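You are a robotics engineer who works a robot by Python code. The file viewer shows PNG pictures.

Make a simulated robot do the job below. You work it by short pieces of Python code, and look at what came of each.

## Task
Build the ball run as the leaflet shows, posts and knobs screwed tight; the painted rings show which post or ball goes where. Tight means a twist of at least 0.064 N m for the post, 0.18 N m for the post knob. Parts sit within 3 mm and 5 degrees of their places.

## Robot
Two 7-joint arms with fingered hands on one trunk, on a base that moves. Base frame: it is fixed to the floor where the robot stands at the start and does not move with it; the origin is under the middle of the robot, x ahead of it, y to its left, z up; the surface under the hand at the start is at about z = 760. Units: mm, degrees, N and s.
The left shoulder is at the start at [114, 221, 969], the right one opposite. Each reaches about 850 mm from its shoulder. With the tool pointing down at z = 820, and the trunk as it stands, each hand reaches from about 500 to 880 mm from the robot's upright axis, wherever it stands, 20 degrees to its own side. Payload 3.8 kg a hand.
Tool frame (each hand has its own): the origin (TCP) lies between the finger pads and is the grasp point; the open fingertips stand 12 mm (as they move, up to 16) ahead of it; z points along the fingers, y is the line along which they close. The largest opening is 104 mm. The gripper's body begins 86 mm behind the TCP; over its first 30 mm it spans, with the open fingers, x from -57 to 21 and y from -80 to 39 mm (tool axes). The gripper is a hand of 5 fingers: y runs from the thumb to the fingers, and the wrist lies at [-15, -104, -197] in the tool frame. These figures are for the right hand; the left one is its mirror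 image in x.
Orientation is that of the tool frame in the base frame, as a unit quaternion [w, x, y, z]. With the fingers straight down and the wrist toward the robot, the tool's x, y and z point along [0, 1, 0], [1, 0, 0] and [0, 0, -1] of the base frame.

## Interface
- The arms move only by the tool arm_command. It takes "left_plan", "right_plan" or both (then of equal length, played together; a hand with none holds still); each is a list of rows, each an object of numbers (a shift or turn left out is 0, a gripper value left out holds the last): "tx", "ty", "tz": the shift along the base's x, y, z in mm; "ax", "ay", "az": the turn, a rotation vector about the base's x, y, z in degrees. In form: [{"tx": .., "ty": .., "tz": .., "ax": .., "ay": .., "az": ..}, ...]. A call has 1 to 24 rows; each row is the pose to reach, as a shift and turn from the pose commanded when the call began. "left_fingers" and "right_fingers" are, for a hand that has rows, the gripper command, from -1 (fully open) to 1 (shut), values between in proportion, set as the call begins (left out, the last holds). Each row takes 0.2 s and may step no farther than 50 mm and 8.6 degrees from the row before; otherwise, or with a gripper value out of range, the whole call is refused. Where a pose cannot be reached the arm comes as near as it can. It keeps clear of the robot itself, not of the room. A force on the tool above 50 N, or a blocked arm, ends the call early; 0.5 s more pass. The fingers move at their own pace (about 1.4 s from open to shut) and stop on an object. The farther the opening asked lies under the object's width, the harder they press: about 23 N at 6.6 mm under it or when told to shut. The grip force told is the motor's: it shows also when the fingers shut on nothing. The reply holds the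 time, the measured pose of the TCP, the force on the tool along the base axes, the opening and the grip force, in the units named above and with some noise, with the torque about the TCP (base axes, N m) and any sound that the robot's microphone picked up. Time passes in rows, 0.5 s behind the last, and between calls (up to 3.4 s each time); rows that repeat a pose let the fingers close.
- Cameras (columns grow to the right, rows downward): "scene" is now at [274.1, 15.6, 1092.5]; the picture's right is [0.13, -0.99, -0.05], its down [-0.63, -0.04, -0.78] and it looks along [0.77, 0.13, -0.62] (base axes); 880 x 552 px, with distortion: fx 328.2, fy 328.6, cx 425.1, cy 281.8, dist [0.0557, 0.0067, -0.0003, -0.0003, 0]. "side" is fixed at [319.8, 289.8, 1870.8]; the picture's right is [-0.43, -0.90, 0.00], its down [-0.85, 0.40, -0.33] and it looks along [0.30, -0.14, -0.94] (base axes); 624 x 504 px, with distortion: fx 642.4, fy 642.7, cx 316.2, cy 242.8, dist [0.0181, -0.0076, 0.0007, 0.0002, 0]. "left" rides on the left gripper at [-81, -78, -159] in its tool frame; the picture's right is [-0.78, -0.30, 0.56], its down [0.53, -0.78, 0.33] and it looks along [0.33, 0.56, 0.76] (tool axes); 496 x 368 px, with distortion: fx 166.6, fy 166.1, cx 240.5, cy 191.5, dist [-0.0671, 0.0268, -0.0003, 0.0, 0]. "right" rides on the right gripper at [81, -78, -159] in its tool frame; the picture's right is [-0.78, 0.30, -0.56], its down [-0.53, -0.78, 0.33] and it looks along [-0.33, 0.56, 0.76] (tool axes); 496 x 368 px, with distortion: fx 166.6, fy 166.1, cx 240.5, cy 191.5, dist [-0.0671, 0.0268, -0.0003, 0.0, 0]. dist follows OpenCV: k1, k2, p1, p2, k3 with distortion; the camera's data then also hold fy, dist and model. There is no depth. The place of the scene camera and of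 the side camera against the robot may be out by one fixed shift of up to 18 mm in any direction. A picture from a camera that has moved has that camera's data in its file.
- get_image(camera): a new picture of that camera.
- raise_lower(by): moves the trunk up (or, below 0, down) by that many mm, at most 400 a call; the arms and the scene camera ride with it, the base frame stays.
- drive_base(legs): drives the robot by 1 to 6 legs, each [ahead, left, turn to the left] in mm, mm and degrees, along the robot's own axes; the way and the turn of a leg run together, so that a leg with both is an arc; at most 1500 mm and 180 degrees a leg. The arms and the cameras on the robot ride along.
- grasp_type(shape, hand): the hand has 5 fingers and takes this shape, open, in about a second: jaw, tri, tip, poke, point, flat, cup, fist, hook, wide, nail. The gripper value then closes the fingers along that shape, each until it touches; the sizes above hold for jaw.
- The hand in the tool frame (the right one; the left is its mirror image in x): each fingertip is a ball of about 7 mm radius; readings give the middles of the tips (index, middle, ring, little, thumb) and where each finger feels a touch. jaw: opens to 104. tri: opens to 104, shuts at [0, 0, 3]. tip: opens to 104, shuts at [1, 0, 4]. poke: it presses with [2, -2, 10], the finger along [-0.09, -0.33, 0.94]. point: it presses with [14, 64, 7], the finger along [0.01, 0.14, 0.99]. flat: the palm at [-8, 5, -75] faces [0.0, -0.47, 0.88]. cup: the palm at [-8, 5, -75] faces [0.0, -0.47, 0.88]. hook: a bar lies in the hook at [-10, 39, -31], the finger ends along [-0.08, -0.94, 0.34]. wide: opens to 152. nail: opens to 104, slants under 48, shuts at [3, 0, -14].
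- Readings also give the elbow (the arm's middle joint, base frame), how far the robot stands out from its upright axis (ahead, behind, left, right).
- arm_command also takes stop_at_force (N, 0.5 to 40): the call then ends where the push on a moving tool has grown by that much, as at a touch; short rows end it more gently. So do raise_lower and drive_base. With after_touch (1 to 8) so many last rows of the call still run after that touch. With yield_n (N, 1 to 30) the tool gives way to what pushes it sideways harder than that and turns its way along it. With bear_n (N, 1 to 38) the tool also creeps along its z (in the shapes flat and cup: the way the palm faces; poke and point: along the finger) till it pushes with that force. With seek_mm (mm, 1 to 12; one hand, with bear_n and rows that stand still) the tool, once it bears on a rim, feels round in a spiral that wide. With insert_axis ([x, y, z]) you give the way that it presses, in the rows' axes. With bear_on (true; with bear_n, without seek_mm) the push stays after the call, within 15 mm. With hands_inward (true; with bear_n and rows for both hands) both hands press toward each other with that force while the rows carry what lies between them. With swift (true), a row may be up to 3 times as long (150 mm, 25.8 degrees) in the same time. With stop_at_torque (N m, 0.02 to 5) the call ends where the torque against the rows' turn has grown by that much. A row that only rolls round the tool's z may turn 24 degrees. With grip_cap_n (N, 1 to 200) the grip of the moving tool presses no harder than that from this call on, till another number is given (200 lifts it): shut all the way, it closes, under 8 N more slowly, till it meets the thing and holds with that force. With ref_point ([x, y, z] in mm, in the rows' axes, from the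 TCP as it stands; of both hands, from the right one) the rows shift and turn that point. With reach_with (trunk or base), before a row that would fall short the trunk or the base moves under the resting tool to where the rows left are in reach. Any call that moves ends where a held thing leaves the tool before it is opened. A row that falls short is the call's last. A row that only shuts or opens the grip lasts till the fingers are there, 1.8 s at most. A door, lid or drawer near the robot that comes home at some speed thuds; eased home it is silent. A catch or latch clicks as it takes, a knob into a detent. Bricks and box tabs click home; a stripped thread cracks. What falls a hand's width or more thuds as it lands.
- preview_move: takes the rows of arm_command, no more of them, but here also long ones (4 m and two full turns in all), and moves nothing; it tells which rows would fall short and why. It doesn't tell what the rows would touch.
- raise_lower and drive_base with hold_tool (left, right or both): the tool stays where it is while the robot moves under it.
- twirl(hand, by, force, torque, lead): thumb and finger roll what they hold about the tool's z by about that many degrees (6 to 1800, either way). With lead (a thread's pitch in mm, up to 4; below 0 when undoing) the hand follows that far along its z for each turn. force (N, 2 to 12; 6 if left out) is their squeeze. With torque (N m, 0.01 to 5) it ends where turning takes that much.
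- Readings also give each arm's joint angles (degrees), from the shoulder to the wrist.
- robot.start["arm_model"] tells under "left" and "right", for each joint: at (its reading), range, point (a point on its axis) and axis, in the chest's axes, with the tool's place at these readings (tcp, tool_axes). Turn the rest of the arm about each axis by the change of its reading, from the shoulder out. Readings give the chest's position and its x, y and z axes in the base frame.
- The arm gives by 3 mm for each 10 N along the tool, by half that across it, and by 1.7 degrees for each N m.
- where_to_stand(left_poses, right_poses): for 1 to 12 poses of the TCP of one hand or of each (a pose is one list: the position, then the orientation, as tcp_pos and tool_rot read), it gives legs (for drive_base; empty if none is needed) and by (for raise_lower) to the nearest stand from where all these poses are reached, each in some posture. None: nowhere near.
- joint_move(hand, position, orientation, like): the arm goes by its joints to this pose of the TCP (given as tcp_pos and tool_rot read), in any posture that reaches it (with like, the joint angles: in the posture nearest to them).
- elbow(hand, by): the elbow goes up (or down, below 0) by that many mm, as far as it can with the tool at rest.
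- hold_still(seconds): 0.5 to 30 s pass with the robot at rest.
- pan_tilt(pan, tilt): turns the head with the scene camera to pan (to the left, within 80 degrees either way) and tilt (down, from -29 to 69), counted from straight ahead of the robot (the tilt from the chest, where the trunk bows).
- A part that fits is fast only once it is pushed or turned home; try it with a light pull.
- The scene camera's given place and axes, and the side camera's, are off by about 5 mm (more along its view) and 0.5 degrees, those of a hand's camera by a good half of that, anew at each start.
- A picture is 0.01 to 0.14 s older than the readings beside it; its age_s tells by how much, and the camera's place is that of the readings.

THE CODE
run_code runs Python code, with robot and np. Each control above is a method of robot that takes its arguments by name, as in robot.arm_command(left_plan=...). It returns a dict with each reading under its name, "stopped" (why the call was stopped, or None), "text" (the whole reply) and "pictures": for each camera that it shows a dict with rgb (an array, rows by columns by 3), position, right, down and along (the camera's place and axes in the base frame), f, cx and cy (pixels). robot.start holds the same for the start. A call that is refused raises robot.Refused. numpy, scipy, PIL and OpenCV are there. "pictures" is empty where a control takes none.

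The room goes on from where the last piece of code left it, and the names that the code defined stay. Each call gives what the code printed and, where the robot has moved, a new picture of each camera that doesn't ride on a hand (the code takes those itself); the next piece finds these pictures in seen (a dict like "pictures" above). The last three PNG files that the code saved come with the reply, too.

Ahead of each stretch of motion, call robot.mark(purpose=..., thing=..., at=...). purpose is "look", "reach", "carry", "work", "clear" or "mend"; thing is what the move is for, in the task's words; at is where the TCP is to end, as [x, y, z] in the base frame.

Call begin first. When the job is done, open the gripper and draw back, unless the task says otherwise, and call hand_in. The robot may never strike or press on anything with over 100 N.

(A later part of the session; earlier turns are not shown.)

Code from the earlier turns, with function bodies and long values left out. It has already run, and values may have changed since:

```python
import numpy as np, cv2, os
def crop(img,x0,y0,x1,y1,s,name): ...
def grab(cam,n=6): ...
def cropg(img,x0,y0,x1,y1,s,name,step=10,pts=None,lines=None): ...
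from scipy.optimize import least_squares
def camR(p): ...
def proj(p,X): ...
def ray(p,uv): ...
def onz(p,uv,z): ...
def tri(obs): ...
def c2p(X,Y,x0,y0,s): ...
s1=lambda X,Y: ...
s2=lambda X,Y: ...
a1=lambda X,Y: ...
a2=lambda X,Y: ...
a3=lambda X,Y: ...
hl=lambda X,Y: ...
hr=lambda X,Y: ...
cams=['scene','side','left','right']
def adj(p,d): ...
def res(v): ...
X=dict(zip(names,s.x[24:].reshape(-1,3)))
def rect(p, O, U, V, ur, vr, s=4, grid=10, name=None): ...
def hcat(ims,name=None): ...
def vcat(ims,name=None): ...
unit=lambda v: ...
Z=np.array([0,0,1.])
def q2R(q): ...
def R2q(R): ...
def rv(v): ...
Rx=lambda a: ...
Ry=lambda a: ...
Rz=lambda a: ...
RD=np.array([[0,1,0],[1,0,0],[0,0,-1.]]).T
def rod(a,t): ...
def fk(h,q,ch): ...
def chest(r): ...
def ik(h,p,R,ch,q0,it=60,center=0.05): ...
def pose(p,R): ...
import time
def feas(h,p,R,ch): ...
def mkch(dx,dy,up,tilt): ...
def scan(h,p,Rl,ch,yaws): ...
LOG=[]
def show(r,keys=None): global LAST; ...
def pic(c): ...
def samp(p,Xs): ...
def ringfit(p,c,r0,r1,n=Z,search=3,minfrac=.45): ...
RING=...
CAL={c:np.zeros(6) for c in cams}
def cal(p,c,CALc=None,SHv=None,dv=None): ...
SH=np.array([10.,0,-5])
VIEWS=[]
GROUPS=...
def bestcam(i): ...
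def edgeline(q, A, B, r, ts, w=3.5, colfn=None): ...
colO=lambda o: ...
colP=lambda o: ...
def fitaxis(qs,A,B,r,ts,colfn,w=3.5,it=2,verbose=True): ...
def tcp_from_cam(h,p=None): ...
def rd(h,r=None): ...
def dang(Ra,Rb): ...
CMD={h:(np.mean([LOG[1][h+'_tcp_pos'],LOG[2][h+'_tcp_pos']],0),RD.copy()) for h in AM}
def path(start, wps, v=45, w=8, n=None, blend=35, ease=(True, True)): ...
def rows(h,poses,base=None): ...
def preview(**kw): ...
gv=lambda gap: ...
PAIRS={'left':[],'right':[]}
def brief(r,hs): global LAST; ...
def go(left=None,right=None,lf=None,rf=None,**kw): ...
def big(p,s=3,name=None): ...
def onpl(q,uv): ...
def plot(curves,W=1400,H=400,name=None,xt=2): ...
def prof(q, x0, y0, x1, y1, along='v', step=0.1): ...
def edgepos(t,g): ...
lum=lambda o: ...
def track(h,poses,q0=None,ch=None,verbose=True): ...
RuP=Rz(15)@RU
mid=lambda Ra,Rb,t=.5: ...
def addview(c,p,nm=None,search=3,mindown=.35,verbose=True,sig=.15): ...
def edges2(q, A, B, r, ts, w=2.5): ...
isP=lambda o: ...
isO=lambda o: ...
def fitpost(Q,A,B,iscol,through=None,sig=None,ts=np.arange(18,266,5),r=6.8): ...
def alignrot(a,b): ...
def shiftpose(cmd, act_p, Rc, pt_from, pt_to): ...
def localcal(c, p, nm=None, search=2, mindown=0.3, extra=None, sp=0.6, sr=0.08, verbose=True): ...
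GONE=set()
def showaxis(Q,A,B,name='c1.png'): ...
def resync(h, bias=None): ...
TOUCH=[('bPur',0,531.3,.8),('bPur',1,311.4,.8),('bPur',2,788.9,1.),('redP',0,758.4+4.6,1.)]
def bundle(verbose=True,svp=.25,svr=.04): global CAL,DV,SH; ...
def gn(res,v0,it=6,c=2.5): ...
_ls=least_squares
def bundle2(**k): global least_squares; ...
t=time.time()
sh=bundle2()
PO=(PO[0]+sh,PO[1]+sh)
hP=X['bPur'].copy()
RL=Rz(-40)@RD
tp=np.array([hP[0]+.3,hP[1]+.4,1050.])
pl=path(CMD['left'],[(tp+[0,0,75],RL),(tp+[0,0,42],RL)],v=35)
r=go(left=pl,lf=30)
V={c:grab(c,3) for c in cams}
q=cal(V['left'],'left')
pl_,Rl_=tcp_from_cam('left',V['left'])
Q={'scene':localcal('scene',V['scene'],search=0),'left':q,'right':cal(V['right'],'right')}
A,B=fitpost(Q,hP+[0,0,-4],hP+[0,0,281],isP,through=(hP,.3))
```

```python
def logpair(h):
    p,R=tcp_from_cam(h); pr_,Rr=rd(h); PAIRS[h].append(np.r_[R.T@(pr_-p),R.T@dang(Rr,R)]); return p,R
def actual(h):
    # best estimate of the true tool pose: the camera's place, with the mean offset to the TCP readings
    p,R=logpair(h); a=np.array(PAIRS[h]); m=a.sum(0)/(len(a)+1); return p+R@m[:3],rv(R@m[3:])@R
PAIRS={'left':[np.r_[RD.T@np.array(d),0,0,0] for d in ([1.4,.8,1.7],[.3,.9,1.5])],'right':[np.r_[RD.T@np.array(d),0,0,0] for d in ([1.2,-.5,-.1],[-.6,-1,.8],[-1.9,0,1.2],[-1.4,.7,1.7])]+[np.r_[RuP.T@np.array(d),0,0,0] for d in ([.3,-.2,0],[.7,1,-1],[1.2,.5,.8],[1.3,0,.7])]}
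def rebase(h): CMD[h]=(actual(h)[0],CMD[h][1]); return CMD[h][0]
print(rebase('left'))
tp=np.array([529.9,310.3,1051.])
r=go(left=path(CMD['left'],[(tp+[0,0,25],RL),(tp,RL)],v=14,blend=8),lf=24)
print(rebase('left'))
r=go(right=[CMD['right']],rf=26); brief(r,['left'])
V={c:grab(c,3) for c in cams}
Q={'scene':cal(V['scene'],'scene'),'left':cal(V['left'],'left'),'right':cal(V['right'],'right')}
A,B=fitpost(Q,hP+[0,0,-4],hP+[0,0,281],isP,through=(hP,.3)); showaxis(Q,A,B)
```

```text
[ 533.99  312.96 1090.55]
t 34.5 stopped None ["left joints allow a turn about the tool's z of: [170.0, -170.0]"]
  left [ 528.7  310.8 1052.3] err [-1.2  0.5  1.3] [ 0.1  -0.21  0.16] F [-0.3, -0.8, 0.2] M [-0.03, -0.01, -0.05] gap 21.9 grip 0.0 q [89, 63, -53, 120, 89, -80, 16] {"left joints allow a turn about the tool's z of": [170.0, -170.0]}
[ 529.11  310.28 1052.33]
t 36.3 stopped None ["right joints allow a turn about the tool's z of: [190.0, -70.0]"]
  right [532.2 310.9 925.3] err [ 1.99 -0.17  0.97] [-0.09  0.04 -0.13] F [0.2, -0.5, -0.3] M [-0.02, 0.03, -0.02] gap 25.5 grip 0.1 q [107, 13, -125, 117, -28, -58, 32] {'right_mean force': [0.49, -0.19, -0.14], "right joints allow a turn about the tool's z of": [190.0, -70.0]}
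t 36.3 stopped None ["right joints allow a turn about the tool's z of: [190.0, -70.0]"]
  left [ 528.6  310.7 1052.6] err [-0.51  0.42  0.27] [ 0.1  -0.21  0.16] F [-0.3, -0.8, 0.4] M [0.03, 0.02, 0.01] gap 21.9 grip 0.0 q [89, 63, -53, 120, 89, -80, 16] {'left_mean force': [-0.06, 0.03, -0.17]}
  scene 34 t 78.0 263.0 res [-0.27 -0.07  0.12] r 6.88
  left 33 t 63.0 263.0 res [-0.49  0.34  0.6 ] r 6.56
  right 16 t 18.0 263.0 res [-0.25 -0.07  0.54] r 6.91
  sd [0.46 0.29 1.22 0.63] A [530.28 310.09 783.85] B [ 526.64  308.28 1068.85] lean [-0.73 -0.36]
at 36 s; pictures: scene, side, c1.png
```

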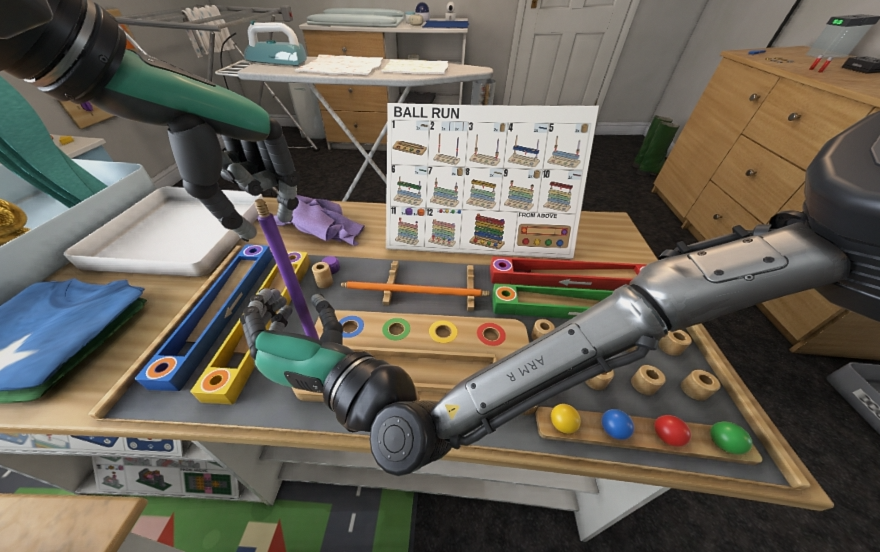

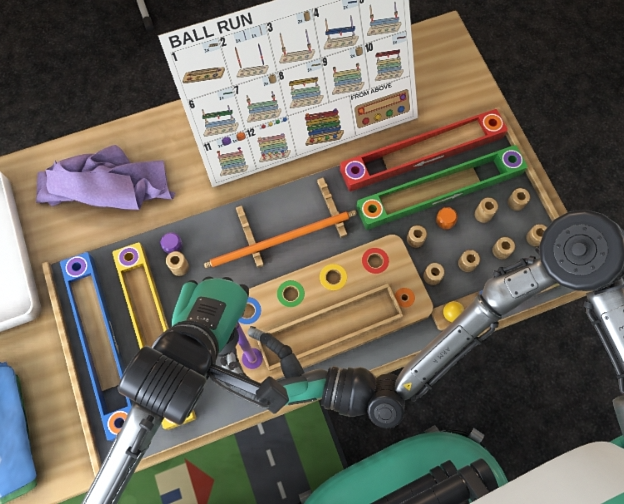

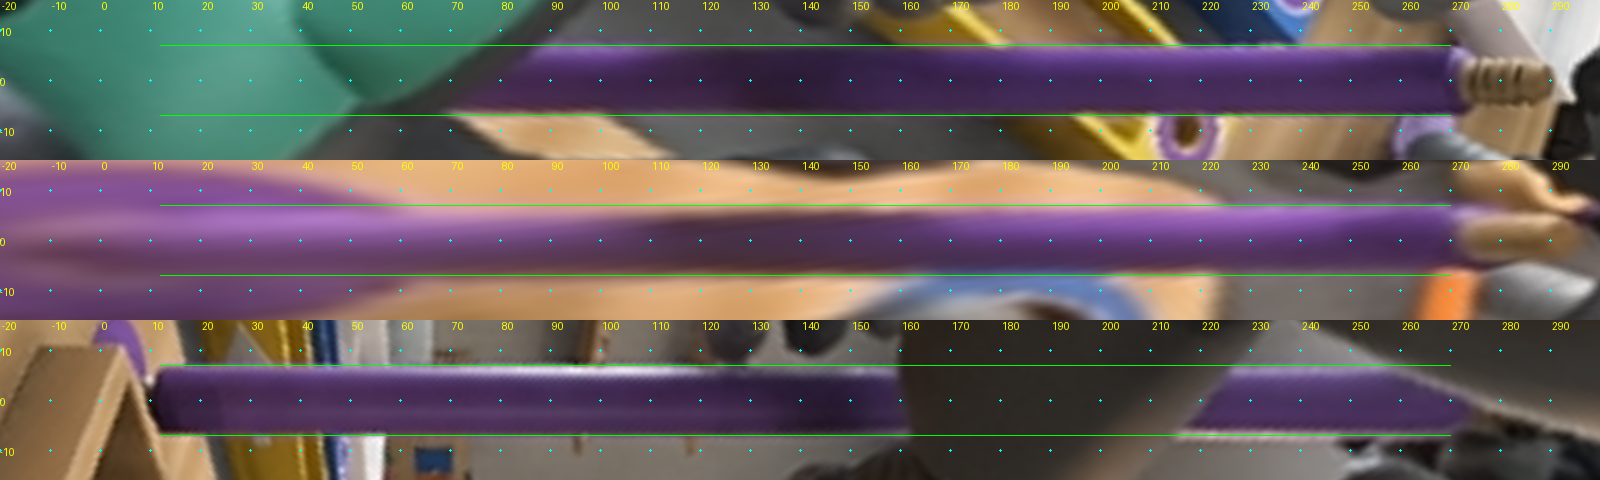

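```python
robot.mark(purpose='work',thing='purple post',at=[529.9,310.3,1044])
def footpic(h='right',hole=None,name=None):
    hole=hP if hole is None else hole
    q=cal(grab(h,2),h); w=unit(np.cross(Z,hole-q['position'])); a=rect(q,hole,w,Z,(-25,25),(-10,30),10,5)
    q=cal(grab('scene',2),'scene'); w=unit(np.cross(Z,hole-q['position'])); b=rect(q,hole,w,Z,(-25,25),(250,290),10,5)
    return hcat([a,b],name)
f0=footpic()
r=robot.twirl(hand='left',by=360,force=6,torque=.07,lead=3); brief(r,['left','right']); print(r['left_fingertips'])
vcat([f0,footpic()],'c1.png')
```

```text
t 59.1 stopped None ['fingers rolled: 357.0', 'strokes: 10']
  left [ 530.2  310.9 1051. ] err [ 1.09  0.62 -1.33] [ 0.1  -0.21  0.16] F [-0.2, -0.3, -0.6] M [-0.01, 0.01, -0.03] gap 17.6 grip 0.1 q [88, 63, -53, 120, 89, -79, 16] {'left_mean force': [1.34, -1.12, 0.25]}
  right [530.6 311.6 926.8] err [0.39 0.53 2.47] [-0.09  0.04 -0.13] F [-0.4, -0.5, 0.4] M [0.04, -0.01, 0.01] gap 25.5 grip 0.1 q [107, 13, -125, 117, -28, -58, 32] {'right_mean force': [-0.07, 0.02, 0.12]}
[[-0.1, 15.0, 4.6], [8.0, -3.9, -50.7], [25.0, -6.7, -58.0], [37.1, -7.3, -64.5], [0.8, -18.6, 1.6]]
at 59 s; pictures: scene, side, c1.png
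```

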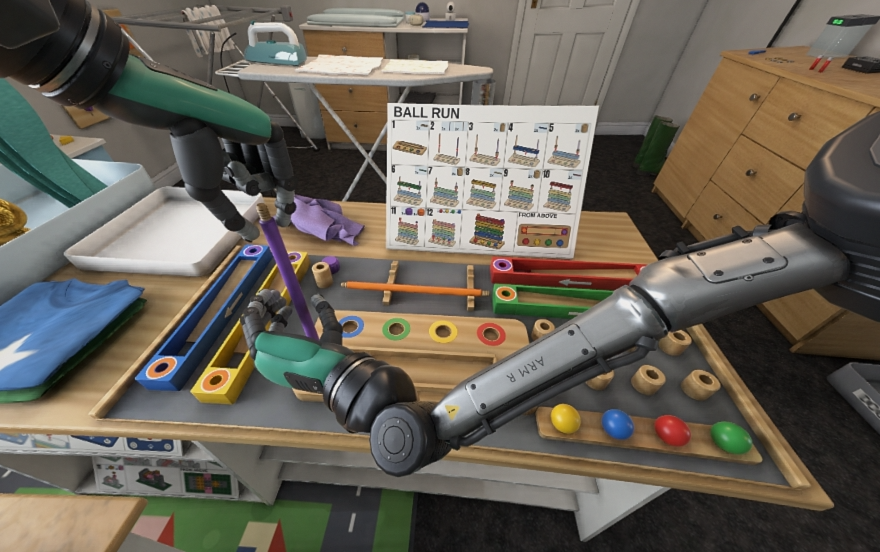

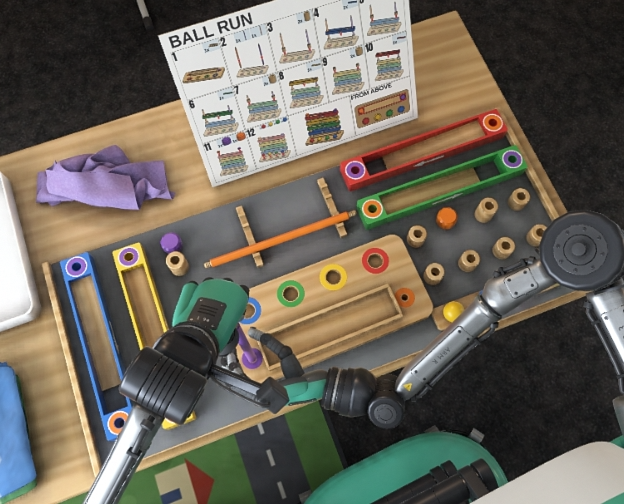

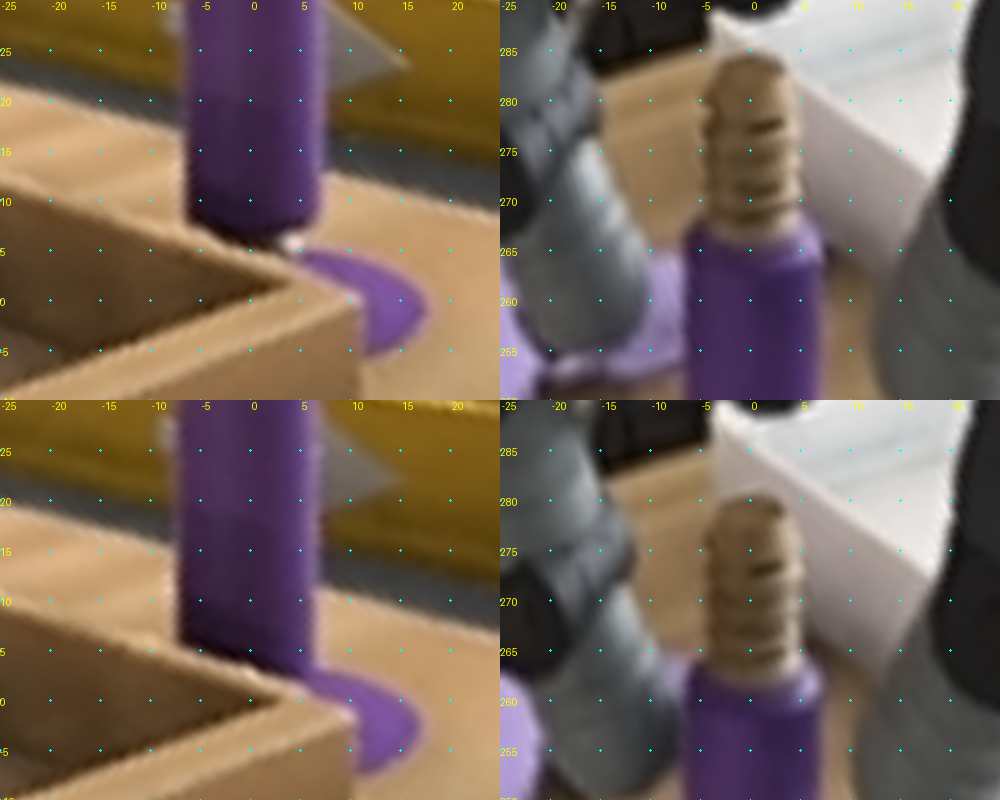

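```python
r=robot.twirl(hand='left',by=720,force=8,torque=.11,lead=3.5); brief(r,['left','right']); print(r['left_fingertips'])
vcat([f0,footpic()],'c1.png')
```

```text
t 99.4 stopped None ['fingers rolled: 719.0', 'strokes: 19']
  left [ 528.3  311.3 1042.6] err [-0.81  1.02 -9.73] [ 0.1  -0.21  0.16] F [-0.4, 0.5, -0.4] M [0.01, 0.04, 0.01] gap 17.7 grip 0.1 q [87, 64, -54, 121, 88, -78, 16] {'left_mean force': [1.29, -1.06, 0.2]}
  right [530.6 311.6 926.8] err [0.39 0.53 2.47] [-0.09  0.04 -0.13] F [0.4, 0.1, -0.2] M [0.0, -0.01, -0.01] gap 25.5 grip 0.1 q [107, 13, -125, 117, -28, -58, 32] {'right_mean force': [-0.02, -0.03, 0.17]}
[[-1.4, 16.2, 4.8], [8.3, -2.5, -51.5], [23.5, -5.4, -58.7], [36.2, -8.1, -65.3], [0.8, -18.6, 1.6]]
at 99 s; pictures: scene, side, c1.png
```

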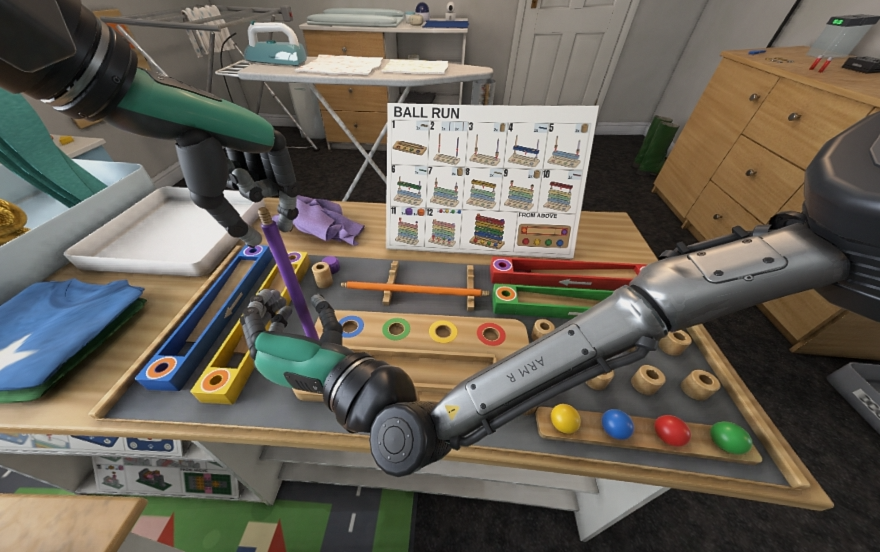

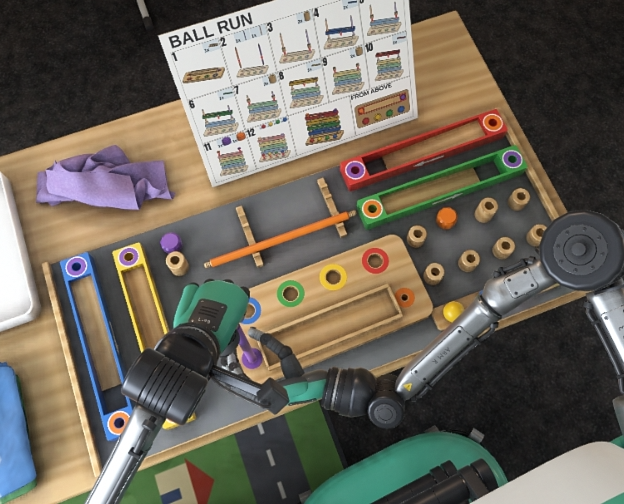

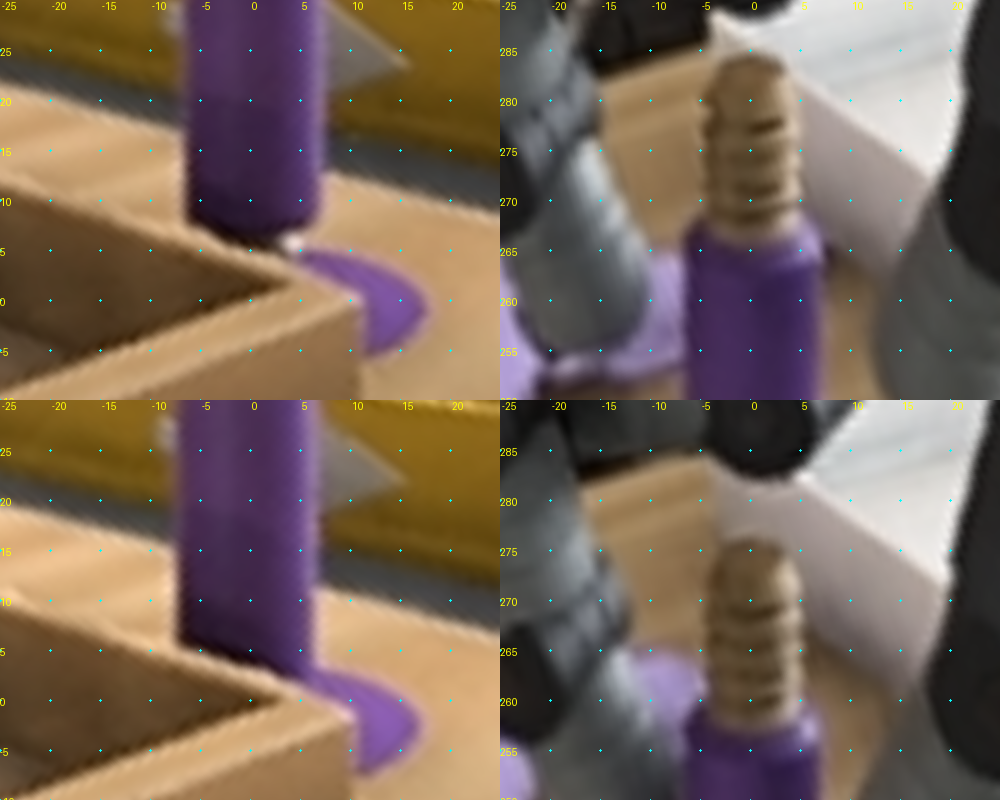

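```python
rebase('left')
r=go(left=[CMD['left']],lf=0); print(r['left_fingertips'])
c=CMD['left']
r=go(left=[(c[0],Rz(-2.5*k)@c[1]) for k in range(1,15)],stop_at_torque=.12); print(r['left_fingertips'], dang(rd('left')[1],c[1]))
vcat([f0,footpic()],'c1.png')
```

```text
t 100.7 stopped None ["left joints allow a turn about the tool's z of: [170.0, -170.0]"]
  left [ 527.8  309.1 1043.4] err [-0.56 -1.68  0.35] [ 0.05 -0.1   0.05] F [-0.3, -3.6, -0.6] M [-0.04, 0.01, -0.05] gap 7.8 grip 23.2 q [87, 64, -54, 121, 88, -78, 16] {'left_mean force': [0.11, -0.8, -0.1], 'left_touch': [[-0.2, 6.6, 4.0], None, None, None, [2.2, -7.7, 1.8]], "left joints allow a turn about the tool's z of": [170.0, -170.0]}
[[-0.1, 9.0, 3.6], [9.1, -2.7, -51.9], [24.3, -7.7, -59.4], [35.9, -8.2, -65.8], [1.2, -10.8, 1.8]]
t 104.0 stopped None ["left joints allow a turn about the tool's z of: [140.0, -210.0]"]
  left [ 527.7  310.1 1043.1] err [-0.66 -0.68  0.05] [-0.07 -0.36  0.06] F [-1.5, -1.0, 0.3] M [0.03, -0.01, -0.03] gap 7.7 grip 18.7 q [84, 58, -50, 108, 106, -84, -25] {"left joints allow a turn about the tool's z of": [140.0, -210.0]}
[[-2.5, 3.6, 1.9], [9.8, -2.2, -58.5], [25.4, -3.9, -65.1], [36.8, -4.5, -70.9], [-1.6, -5.8, 0.7]] [  0.04  -0.37 -34.94]
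at 104 s; pictures: scene, side, c1.png
```

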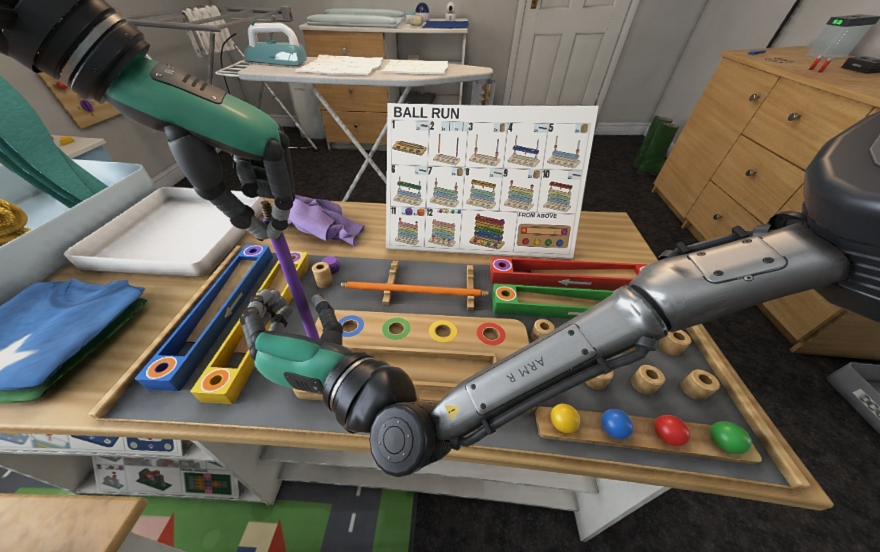

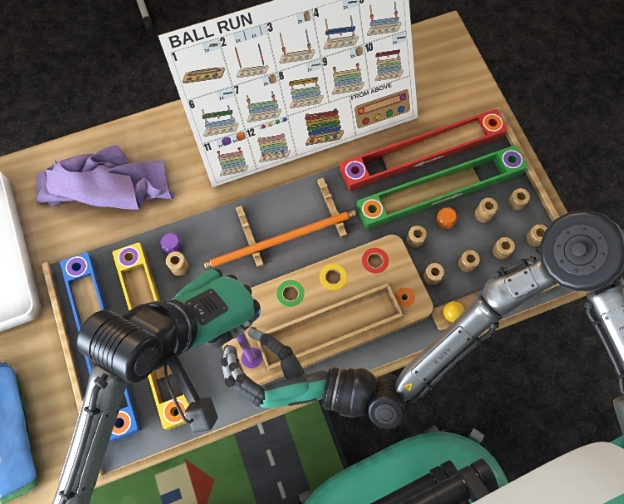

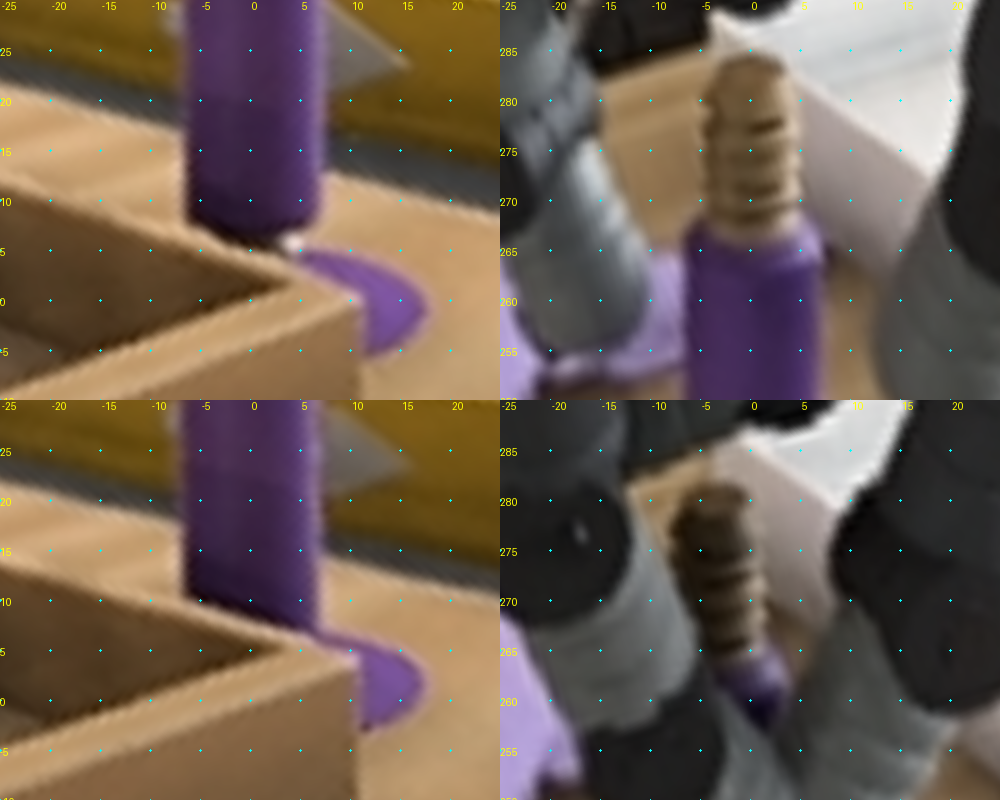

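```python
V={c:grab(c,3) for c in cams}
Q={'scene':localcal('scene',V['scene'],nm=['redP','grnO','bluP','bluO','yelP','yelO','sA','sD','sE','sF','tL'],search=0),'left':localcal('left',V['left'],nm=['redP','grnO','bluP','bluO','yelP','yelO','tL'],search=2,sp=1.2),'right':cal(V['right'],'right'),'side':adj(cal(V['side'],'side'),DV[1])}
A,B=fitpost(Q,hP+[0,0,-10],hP+[10,0,275],isP,through=(hP,1))
A,B=fitpost(Q,A,B,isP,through=(hP,1)); showaxis(Q,A,B)
for n in GROUPS[0]:
    for c in ['scene','side']:
        f=ringfit(Q[c],X[n],*RING[n],search=3)
        if f: print(n,c,f[0]-X[n],round(f[1],2))
big(V['left'],3,'c2.png'); print(LAST['text'])
```

```text
cal scene ['redP', 'grnO', 'bluP', 'bluO', 'yelO', 'sA', 'sD', 'sE', 'sF', 'tL'] [ 0.15  0.   -0.22 -0.01  0.    0.  ] 0.36
 cal left ['grnO', 'bluP', 'yelP', 'yelO', 'tL'] [-0.92  2.26  0.56  0.08 -0.01  0.04] 0.64
  scene 30 t 83.0 243.0 res [-0.16  0.12  0.35] r 6.9
  left 23 t 93.0 223.0 res [-0.28 -0.15  0.02] r 6.75
  right 12 t 23.0 138.0 res [-0.43 -0.1  -0.01] r 6.96
  side 32 t 18.0 183.0 res [-0.04  0.11  0.2 ] r 6.75
  sd [0.72 0.51 0.84 0.49] A [529.66 310.7  777.88] B [ 539.43  310.96 1062.89] lean [1.96 0.05]
  scene 30 t 83.0 243.0 res [-0.16  0.13  0.34] r 6.9
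  left 23 t 93.0 223.0 res [-0.28 -0.12  0.02] r 6.75
  right 12 t 23.0 138.0 res [-0.43 -0.1  -0.  ] r 6.96
  side 32 t 18.0 183.0 res [-0.04  0.11  0.2 ] r 6.75
  sd [0.72 0.51 0.84 0.49] A [529.65 310.7  777.88] B [ 539.43  310.97 1062.89] lean [1.96 0.06]
bRed scene [0.36 0.38 0.  ] 1.0
bRed side [0.16 0.37 0.  ] 1.0
bYel scene [0.68 0.38 0.  ] 1.0
bYel side [0.26 0.44 0.  ] 1.0
bGrn scene [0.78 0.6  0.  ] 1.0
bGrn side [0.7 0.5 0. ] 1.0
bBlu scene [1.05 0.67 0.  ] 0.73
bOra side [0.32 0.24 0.  ] 0.73
bPur side [1.36 0.45 0.  ] 0.81
clock: 104.0
left_tcp_pos: [527.7, 310.1, 1043.1]
left_tool_rot: [0.001, 0.991, 0.131, 0.003]
left_force: [-1.5, -1.0, 0.3]
left_moment: [0.03, -0.01, -0.03]
left_finger_gap: 7.7
left_grip_force: 18.7
left_shape: tip
left_fingertips: [[-2.5, 3.6, 1.9], [9.8, -2.2, -58.5], [25.4, -3.9, -65.1], [36.8, -4.5, -70.9], [-1.6, -5.8, 0.7]]
left_joint angles: [83.8, 57.8, -49.6, 107.7, 106.2, -83.9, -25.0]
left_elbow: [295.8, 617.2, 1082.6]
right_tcp_pos: [530.2, 311.8, 926.8]
right_tool_rot: [0.707, -0.128, 0.694, 0.056]
right_force: [-0.5, -0.8, 0.3]
right_moment: [-0.02, 0.03, 0.0]
right_finger_gap: 25.5
right_grip_force: 0.1
right_shape: jaw
right_fingertips: [[6.4, 19.5, 4.0], [-12.0, 19.8, 3.7], [-27.5, 20.7, 1.7], [-42.3, 21.6, -12.2], [-0.6, -21.1, 3.2]]
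right_joint angles: [106.9, 12.6, -125.2, 117.2, -28.4, -58.1, 31.8]
right_elbow: [418.1, -99.9, 1130.1]
left joints allow a turn about the tool's z of: [140.0, -210.0]
trunk travel left (down, up): [-193.0, 263.0]
robot x, y, heading: [62.8, 161.1, 0.0]
stands out: [528.0, 379.0, 525.0, 342.0]
chest position: [80.6, 150.1, 1121.7]
chest axes: [[0.9849, 0.0023, -0.1731], [-0.0009, 1.0, 0.0083], [0.1731, -0.008, 0.9849]]
head pan, tilt: [0.0, 34.0]
at 104 s; pictures: c1.png, c2.png
```

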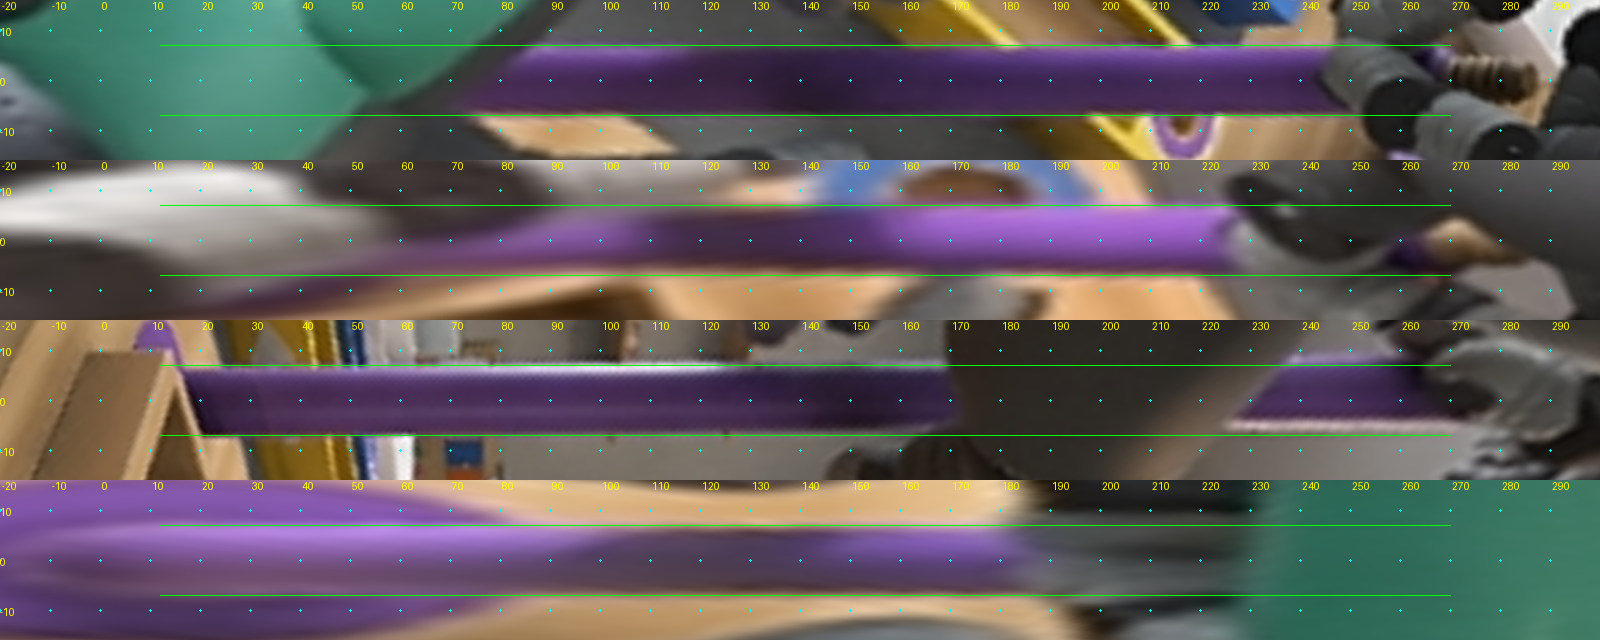

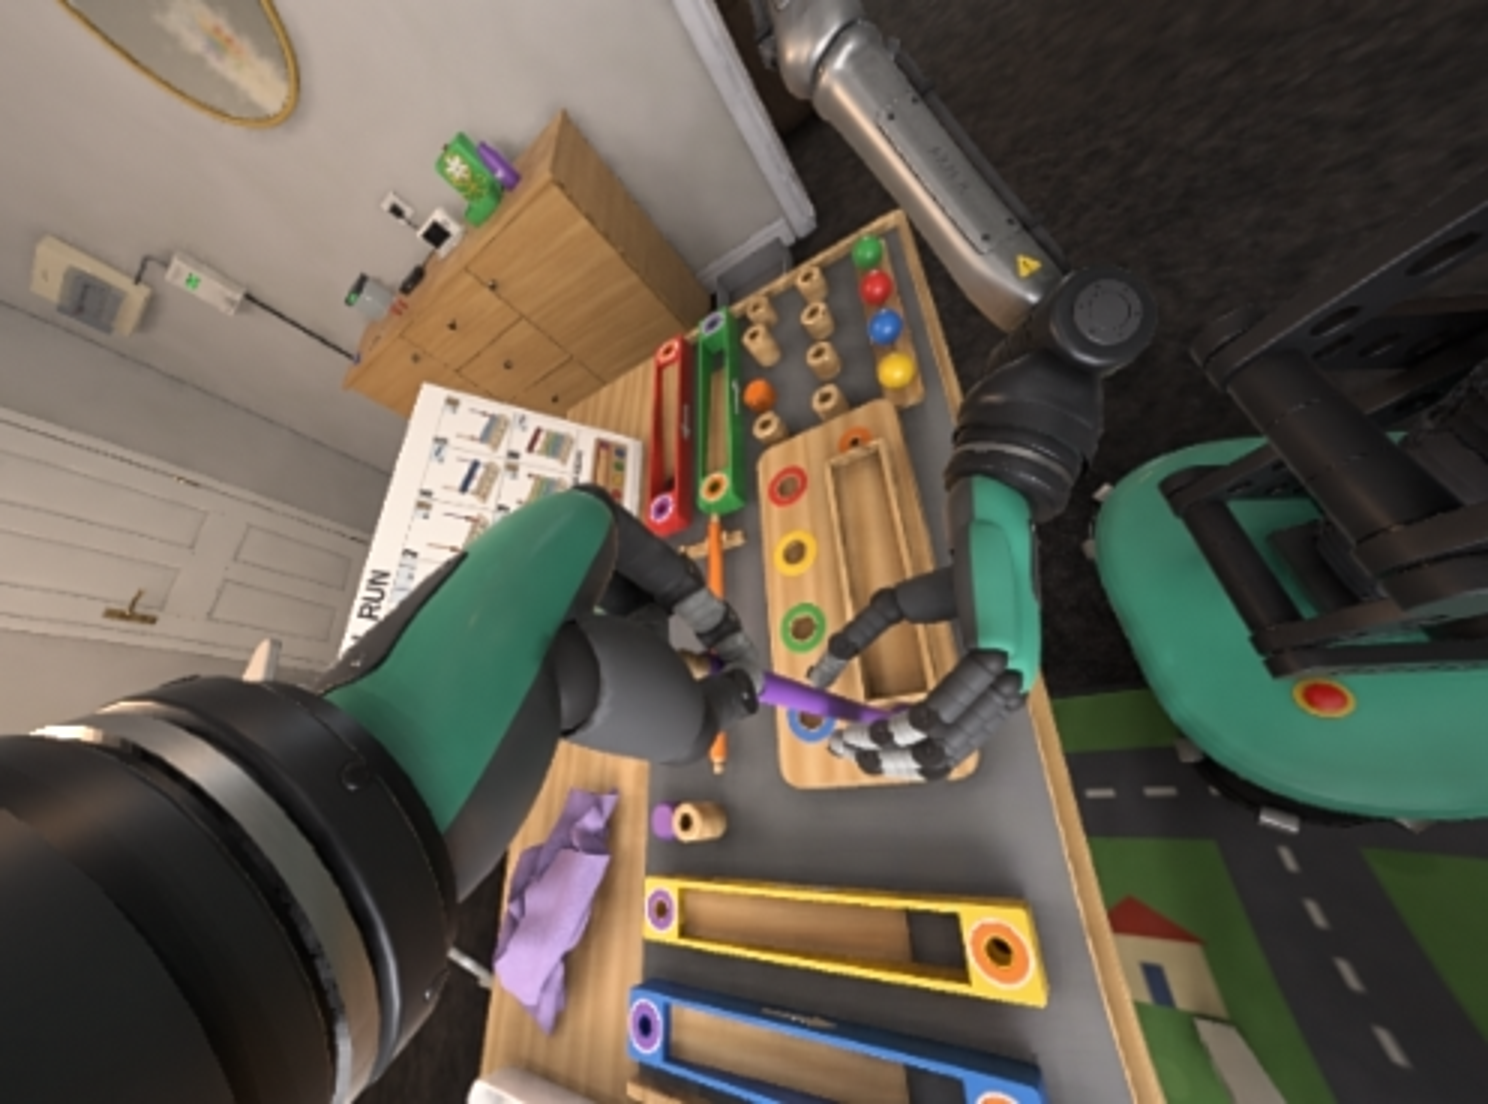

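```python
robot.mark(purpose='mend',thing='purple post',at=[522,309,1043])
rebase('left'); c=CMD['left']
r=go(left=[(c[0]+[-2*k,0,0],c[1]) for k in (1,2,3,4)])
c=CMD['left']
robot.mark(purpose='clear',thing='purple post',at=[500,300,1130])
r=go(left=[c,(c[0]+[0,0,3],c[1])]+path((c[0]+[0,0,3],c[1]),[(c[0]+[0,0,45],c[1]),(np.array([515,300,1140.]),Rz(-55)@RD)],v=35),lf=30)
V={c:grab(c,3) for c in cams}
Q={'scene':localcal('scene',V['scene'],nm=['redP','grnO','bluP','bluO','yelP','yelO','sA','sD','sE','sF','tL'],search=0),'left':localcal('left',V['left'],nm=['redP','grnO','bluP','bluO','yelP','yelO','tL'],search=2,sp=1.2),'right':cal(V['right'],'right'),'side':adj(cal(V['side'],'side'),DV[1])}
A,B=fitpost(Q,hP+[0,0,-10],hP+[0,0,275],isP,through=(hP,1))
for n in GROUPS[0]:
    for c in ['scene','side','left']:
        f=ringfit(Q[c],X[n],*RING[n],search=2)
        if f: print(n,c,f[0]-X[n],round(f[1],2),end='; ')
print(rebase('right'),LAST['right_tcp_pos'])
```

```text
t 104.9 stopped stopped in row 3 (left hand): the held thing left the tool; the commanded pose is now the measured one ["left joints allow a turn about the tool's z of: [140.0, -210.0]", 'stopped in row 3 (left hand): the held thing left the tool; the commanded pose is now the measured one']
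  left [ 527.2  311.1 1042.3] err [6.59 1.49 0.11] [ 0.04 -0.34  0.06] F [-1.5, -0.4, 0.3] M [-0.01, 0.02, 0.0] gap 0.0 grip 23.0 q [84, 58, -50, 108, 106, -84, -25] {"left joints allow a turn about the tool's z of": [140.0, -210.0]}
t 107.7 stopped None ["left joints allow a turn about the tool's z of: [90.0, -180.0]"]
  left [ 521.3  300.3 1141.5] err [6.3 0.3 1.5] [ 0.36 -0.37  0.38] F [1.1, 0.6, -0.1] M [0.0, -0.01, -0.03] gap 30.3 grip 0.1 q [98, 53, -48, 107, 101, -91, 2] {"left joints allow a turn about the tool's z of": [90.0, -180.0]}
 cal scene ['redP', 'grnO', 'bluP', 'bluO', 'yelP', 'yelO', 'sA', 'sD', 'sE', 'sF', 'tL'] [-0.02  0.02 -0.03 -0.01  0.    0.  ] 0.34
 cal left ['redP', 'grnO', 'bluO', 'yelO'] [ 0.77  0.59 -1.5   0.08  0.   -0.38] 1.4
  scene 32 t 88.0 263.0 res [-0.05  0.07  0.33] r 6.94
  left 24 t 113.0 258.0 res [-0.08  0.1   0.27] r 6.52
  right 17 t 18.0 238.0 res [-0.3  -0.19  0.46] r 6.9
  side 41 t 23.0 248.0 res [-0.3  -0.21 -0.12] r 6.77
  sd [0.72 0.53 0.92 0.47] A [530.28 310.65 777.85] B [ 529.63  310.49 1062.86] lean [-0.13 -0.03]
bRed scene [-0.54  0.55  0.  ] 1.0; bRed side [-0.48  0.54  0.  ] 1.0; bRed left [0.46 0.2  0.  ] 1.0; bYel scene [-0.33  0.49  0.  ] 1.0; bYel side [-0.29  0.48  0.  ] 1.0; bYel left [1.18 1.07 0.  ] 1.0; bGrn scene [-0.14  0.56  0.  ] 1.0; bGrn side [0.12 0.56 0.  ] 1.0; bGrn left [ 0.36 -0.2   0.  ] 1.0; bBlu scene [0.03 0.58 0.  ] 0.73; bBlu side [-0.12 -0.01  0.  ] 0.69; bOra side [-0.59  0.98  0.  ] 0.73; bOra left [ 0.72 -1.37  0.  ] 0.85; bPur side [0.45 0.52 0.  ] 0.81; bPur left [ 0.78 -1.13  0.  ] 0.73; [530.31 311.26 925.34] [530.8, 311.7, 925.9]
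at 108 s; pictures: scene, side
```

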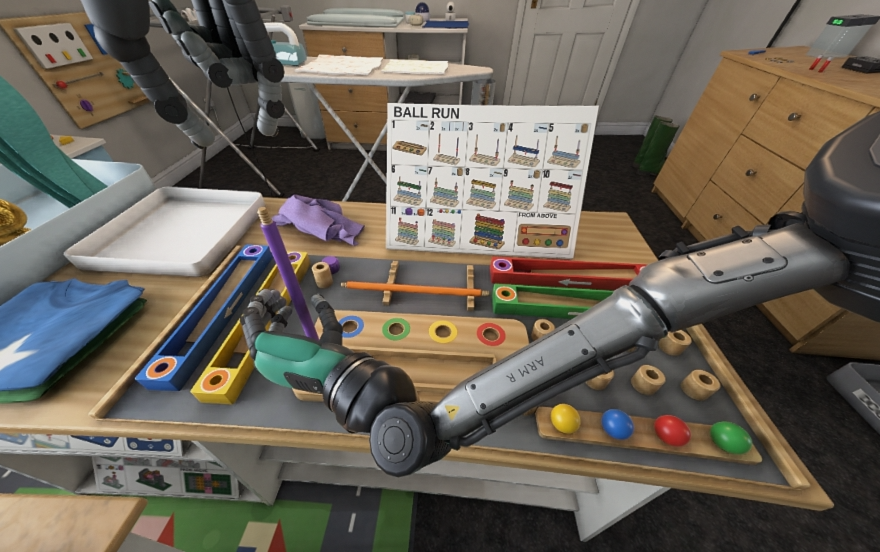

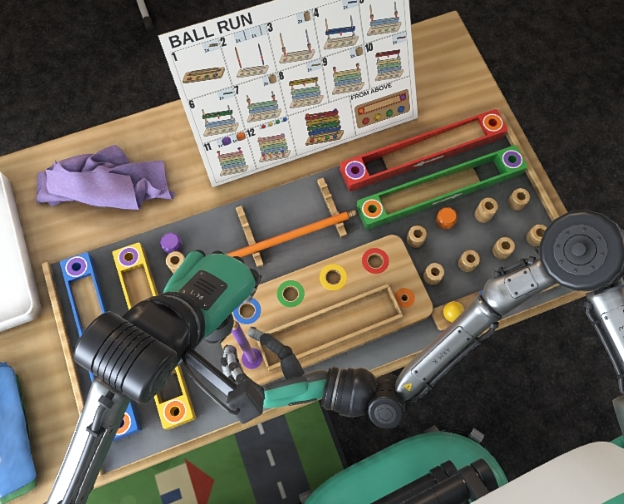

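```python
def go(left=None,right=None,lf=None,rf=None,**kw):
    pl={h:ps for h,ps in (('left',left),('right',right)) if ps}; n=max(len(v) for v in pl.values())
    pl={h:ps+[ps[-1]]*(n-len(ps)) for h,ps in pl.items()}
    nch=int(np.ceil(n/24)); cut=np.linspace(0,n,nch+1).round().astype(int)
    for i0,i1 in zip(cut[:-1],cut[1:]):
        a={h+'_plan':rows(h,ps[i0:i1]) for h,ps in pl.items()}
        if lf is not None: a['left_fingers']=gv(lf)
        if rf is not None: a['right_fingers']=gv(rf)
        r=robot.arm_command(**a,**kw)
        for h,ps in pl.items(): CMD[h]=ps[i1-1]
        brief(r,pl)
        if r['stopped'] or 'bear_n' in kw or 'yield_n' in kw:
            for h in pl:
                p,R=actual(h)
                CMD[h]=(p,R if np.linalg.norm(dang(R,CMD[h][1]))>.7 else CMD[h][1])
        if r['stopped']: break
    return r
def brief(r,hs):
    global LAST; LAST=r; LOG.append(r)
    extra=[l for l in r['text'].split('\n') if not l.startswith(('left_','right_','trunk travel','robot x','stands out','chest','head pan','clock','left joints allow','right joints allow','stopped'))]
    print('t',r['clock'],'STOP: '+r['stopped'] if r['stopped'] else '',extra or '')
    for h in hs:
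        p,R=rd(h,r); print(' ',h,p,'err',p-CMD[h][0],dang(R,CMD[h][1]).round(1),'F',r[h+'_force'],r.get(h+'_mean force',''),'M',r[h+'_moment'],'gap',r[h+'_finger_gap'],'grip',r[h+'_grip_force'],'q',np.round(r[h+'_joint angles']).astype(int).tolist(),'touch',r.get(h+'_touch',''))
rebase('left')
robot.mark(purpose='work',thing='purple post',at=[533,311,925])
c=CMD['right']; ax_=np.array([530.2,310.5,c[0][2]]); zt=unit(c[1][:,2]*[1,1,0])
p0=ax_+3*zt
r=go(right=[((c[0]+p0)/2,c[1]),(p0,c[1]),(p0,c[1]),(p0,c[1])],rf=5.5); print(r['right_fingertips'])
```

```text
t 109.0  
  right [536.1 311.6 925.9] err [3.   0.32 0.56] [-0.1  0.  -0.3] F [5.2, 0.2, 1.2] [2.2, -0.41, 0.86] M [-0.05, -0.04, 0.03] gap 8.6 grip 18.4 q [107, 13, -125, 116, -29, -57, 32] touch [[6.0, 7.8, -5.0], [-11.8, 5.4, -4.7], [-26.4, 4.6, -6.1], [-42.5, 5.5, -10.4], [0.3, -2.9, -6.5]]
[[5.8, 7.6, 2.8], [-11.2, 5.4, 2.1], [-26.6, 7.0, -0.1], [-41.7, 10.0, -11.1], [-0.5, -5.0, -0.2]]
at 109 s; pictures: scene, side
```

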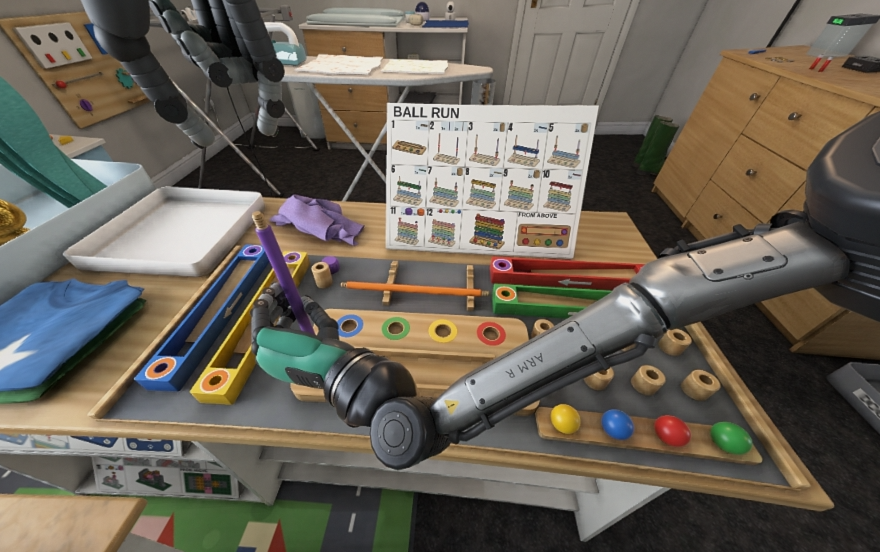

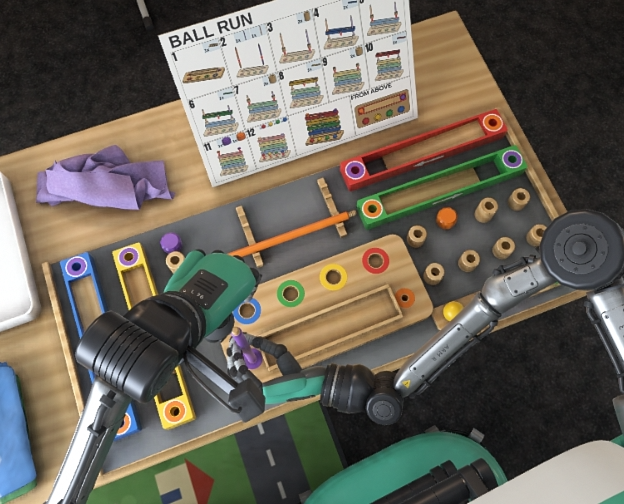

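```python
FIX=['redP','grnO','bluP','bluO','yelP','yelO','sA','sD','sE','sF','tL']
def views(use=cams,n=3,leftcal=True):
    global V
    V={c:grab(c,n) for c in use}; Q={}
    for c in use:
        if c=='scene': Q[c]=localcal(c,V[c],nm=[k for k in FIX if k not in GONE],search=0,verbose=False)
        elif c=='side': Q[c]=adj(cal(V[c],c),DV[1])
        else: Q[c]=cal(V[c],c)
    return Q
Q=views()
A,B=fitpost(Q,hP+[0,0,-10],hP+[-11,1,275],isP,through=(hP,1)); A,B=fitpost(Q,A,B,isP,through=(hP,1))
print(A+unit(B-A)*(925-A[2]),actual('right')[0])
```

```text
scene 25 t 108.0 263.0 res [-0.1   0.16  0.34] r 6.87
  side 24 t 18.0 243.0 res [-1.38 -0.47 -0.26] r 7.2
  left 25 t 88.0 263.0 res [0.11 0.36 0.56] r 6.88
  right 21 t 18.0 238.0 res [-0.32 -0.09  0.05] r 6.82
  sd [0.73 0.55 1.01 0.62] A [529.99 310.71 777.84] B [ 517.16  309.36 1062.78] lean [-2.58 -0.27]
  scene 25 t 108.0 263.0 res [-0.1   0.15  0.32] r 6.87
  side 25 t 18.0 263.0 res [-1.42 -0.45 -0.21] r 7.21
  left 27 t 88.0 263.0 res [0.07 0.35 0.55] r 6.86
  right 21 t 18.0 238.0 res [-0.32 -0.09  0.05] r 6.82
  sd [0.74 0.55 0.97 0.59] A [530.03 310.74 777.84] B [ 517.1   309.3  1062.77] lean [-2.6  -0.29]
[523.36 310.   924.85] [535.56 310.94 925.95]
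at 109 s; pictures: none, as the robot has not moved
```

```python
robot.mark(purpose='mend',thing='purple post',at=[542.5,311.5,923.5])
rebase('right'); c=CMD['right']
r=go(right=path(c,[(c[0]+[7.2,.6,-2.3],Ry(1.5)@c[1])],v=2.2,w=1)+[(c[0]+[7.2,.6,-2.3],Ry(1.5)@c[1])]*2)
Q=views(); A,B=fitpost(Q,hP+[0,0,-10],hP+[0,0,275],isP,through=(hP,1)); print(actual('right')[0])
```

```text
t 110.8  
  right [539.7 312.  924.3] err [-3.1   0.4   0.65] [-0.1  0.  -0. ] F [0.0, 0.9, 0.8] [0.33, 1.35, 0.84] M [-0.02, 0.0, 0.0] gap 1.7 grip 0.7 q [107, 13, -125, 116, -28, -56, 33] touch [[6.9, 7.1, -6.1], None, None, [-42.8, 2.4, -11.6], [0.1, -5.6, -8.3]]
  scene 26 t 118.0 263.0 res [-0.37 -0.06  0.12] r 6.96
  side 25 t 18.0 258.0 res [-1.35 -1.14 -0.67] r 6.83
  left 26 t 68.0 263.0 res [0.55 0.76 1.14] r 6.7
  right 25 t 18.0 243.0 res [-0.02  0.06  0.24] r 6.87
  sd [0.77 0.6  0.98 0.63] A [531.15 310.39 777.86] B [ 527.15  308.97 1062.85] lean [-0.8  -0.29]
[539.63 311.77 923.98]
at 111 s; pictures: scene, side
```

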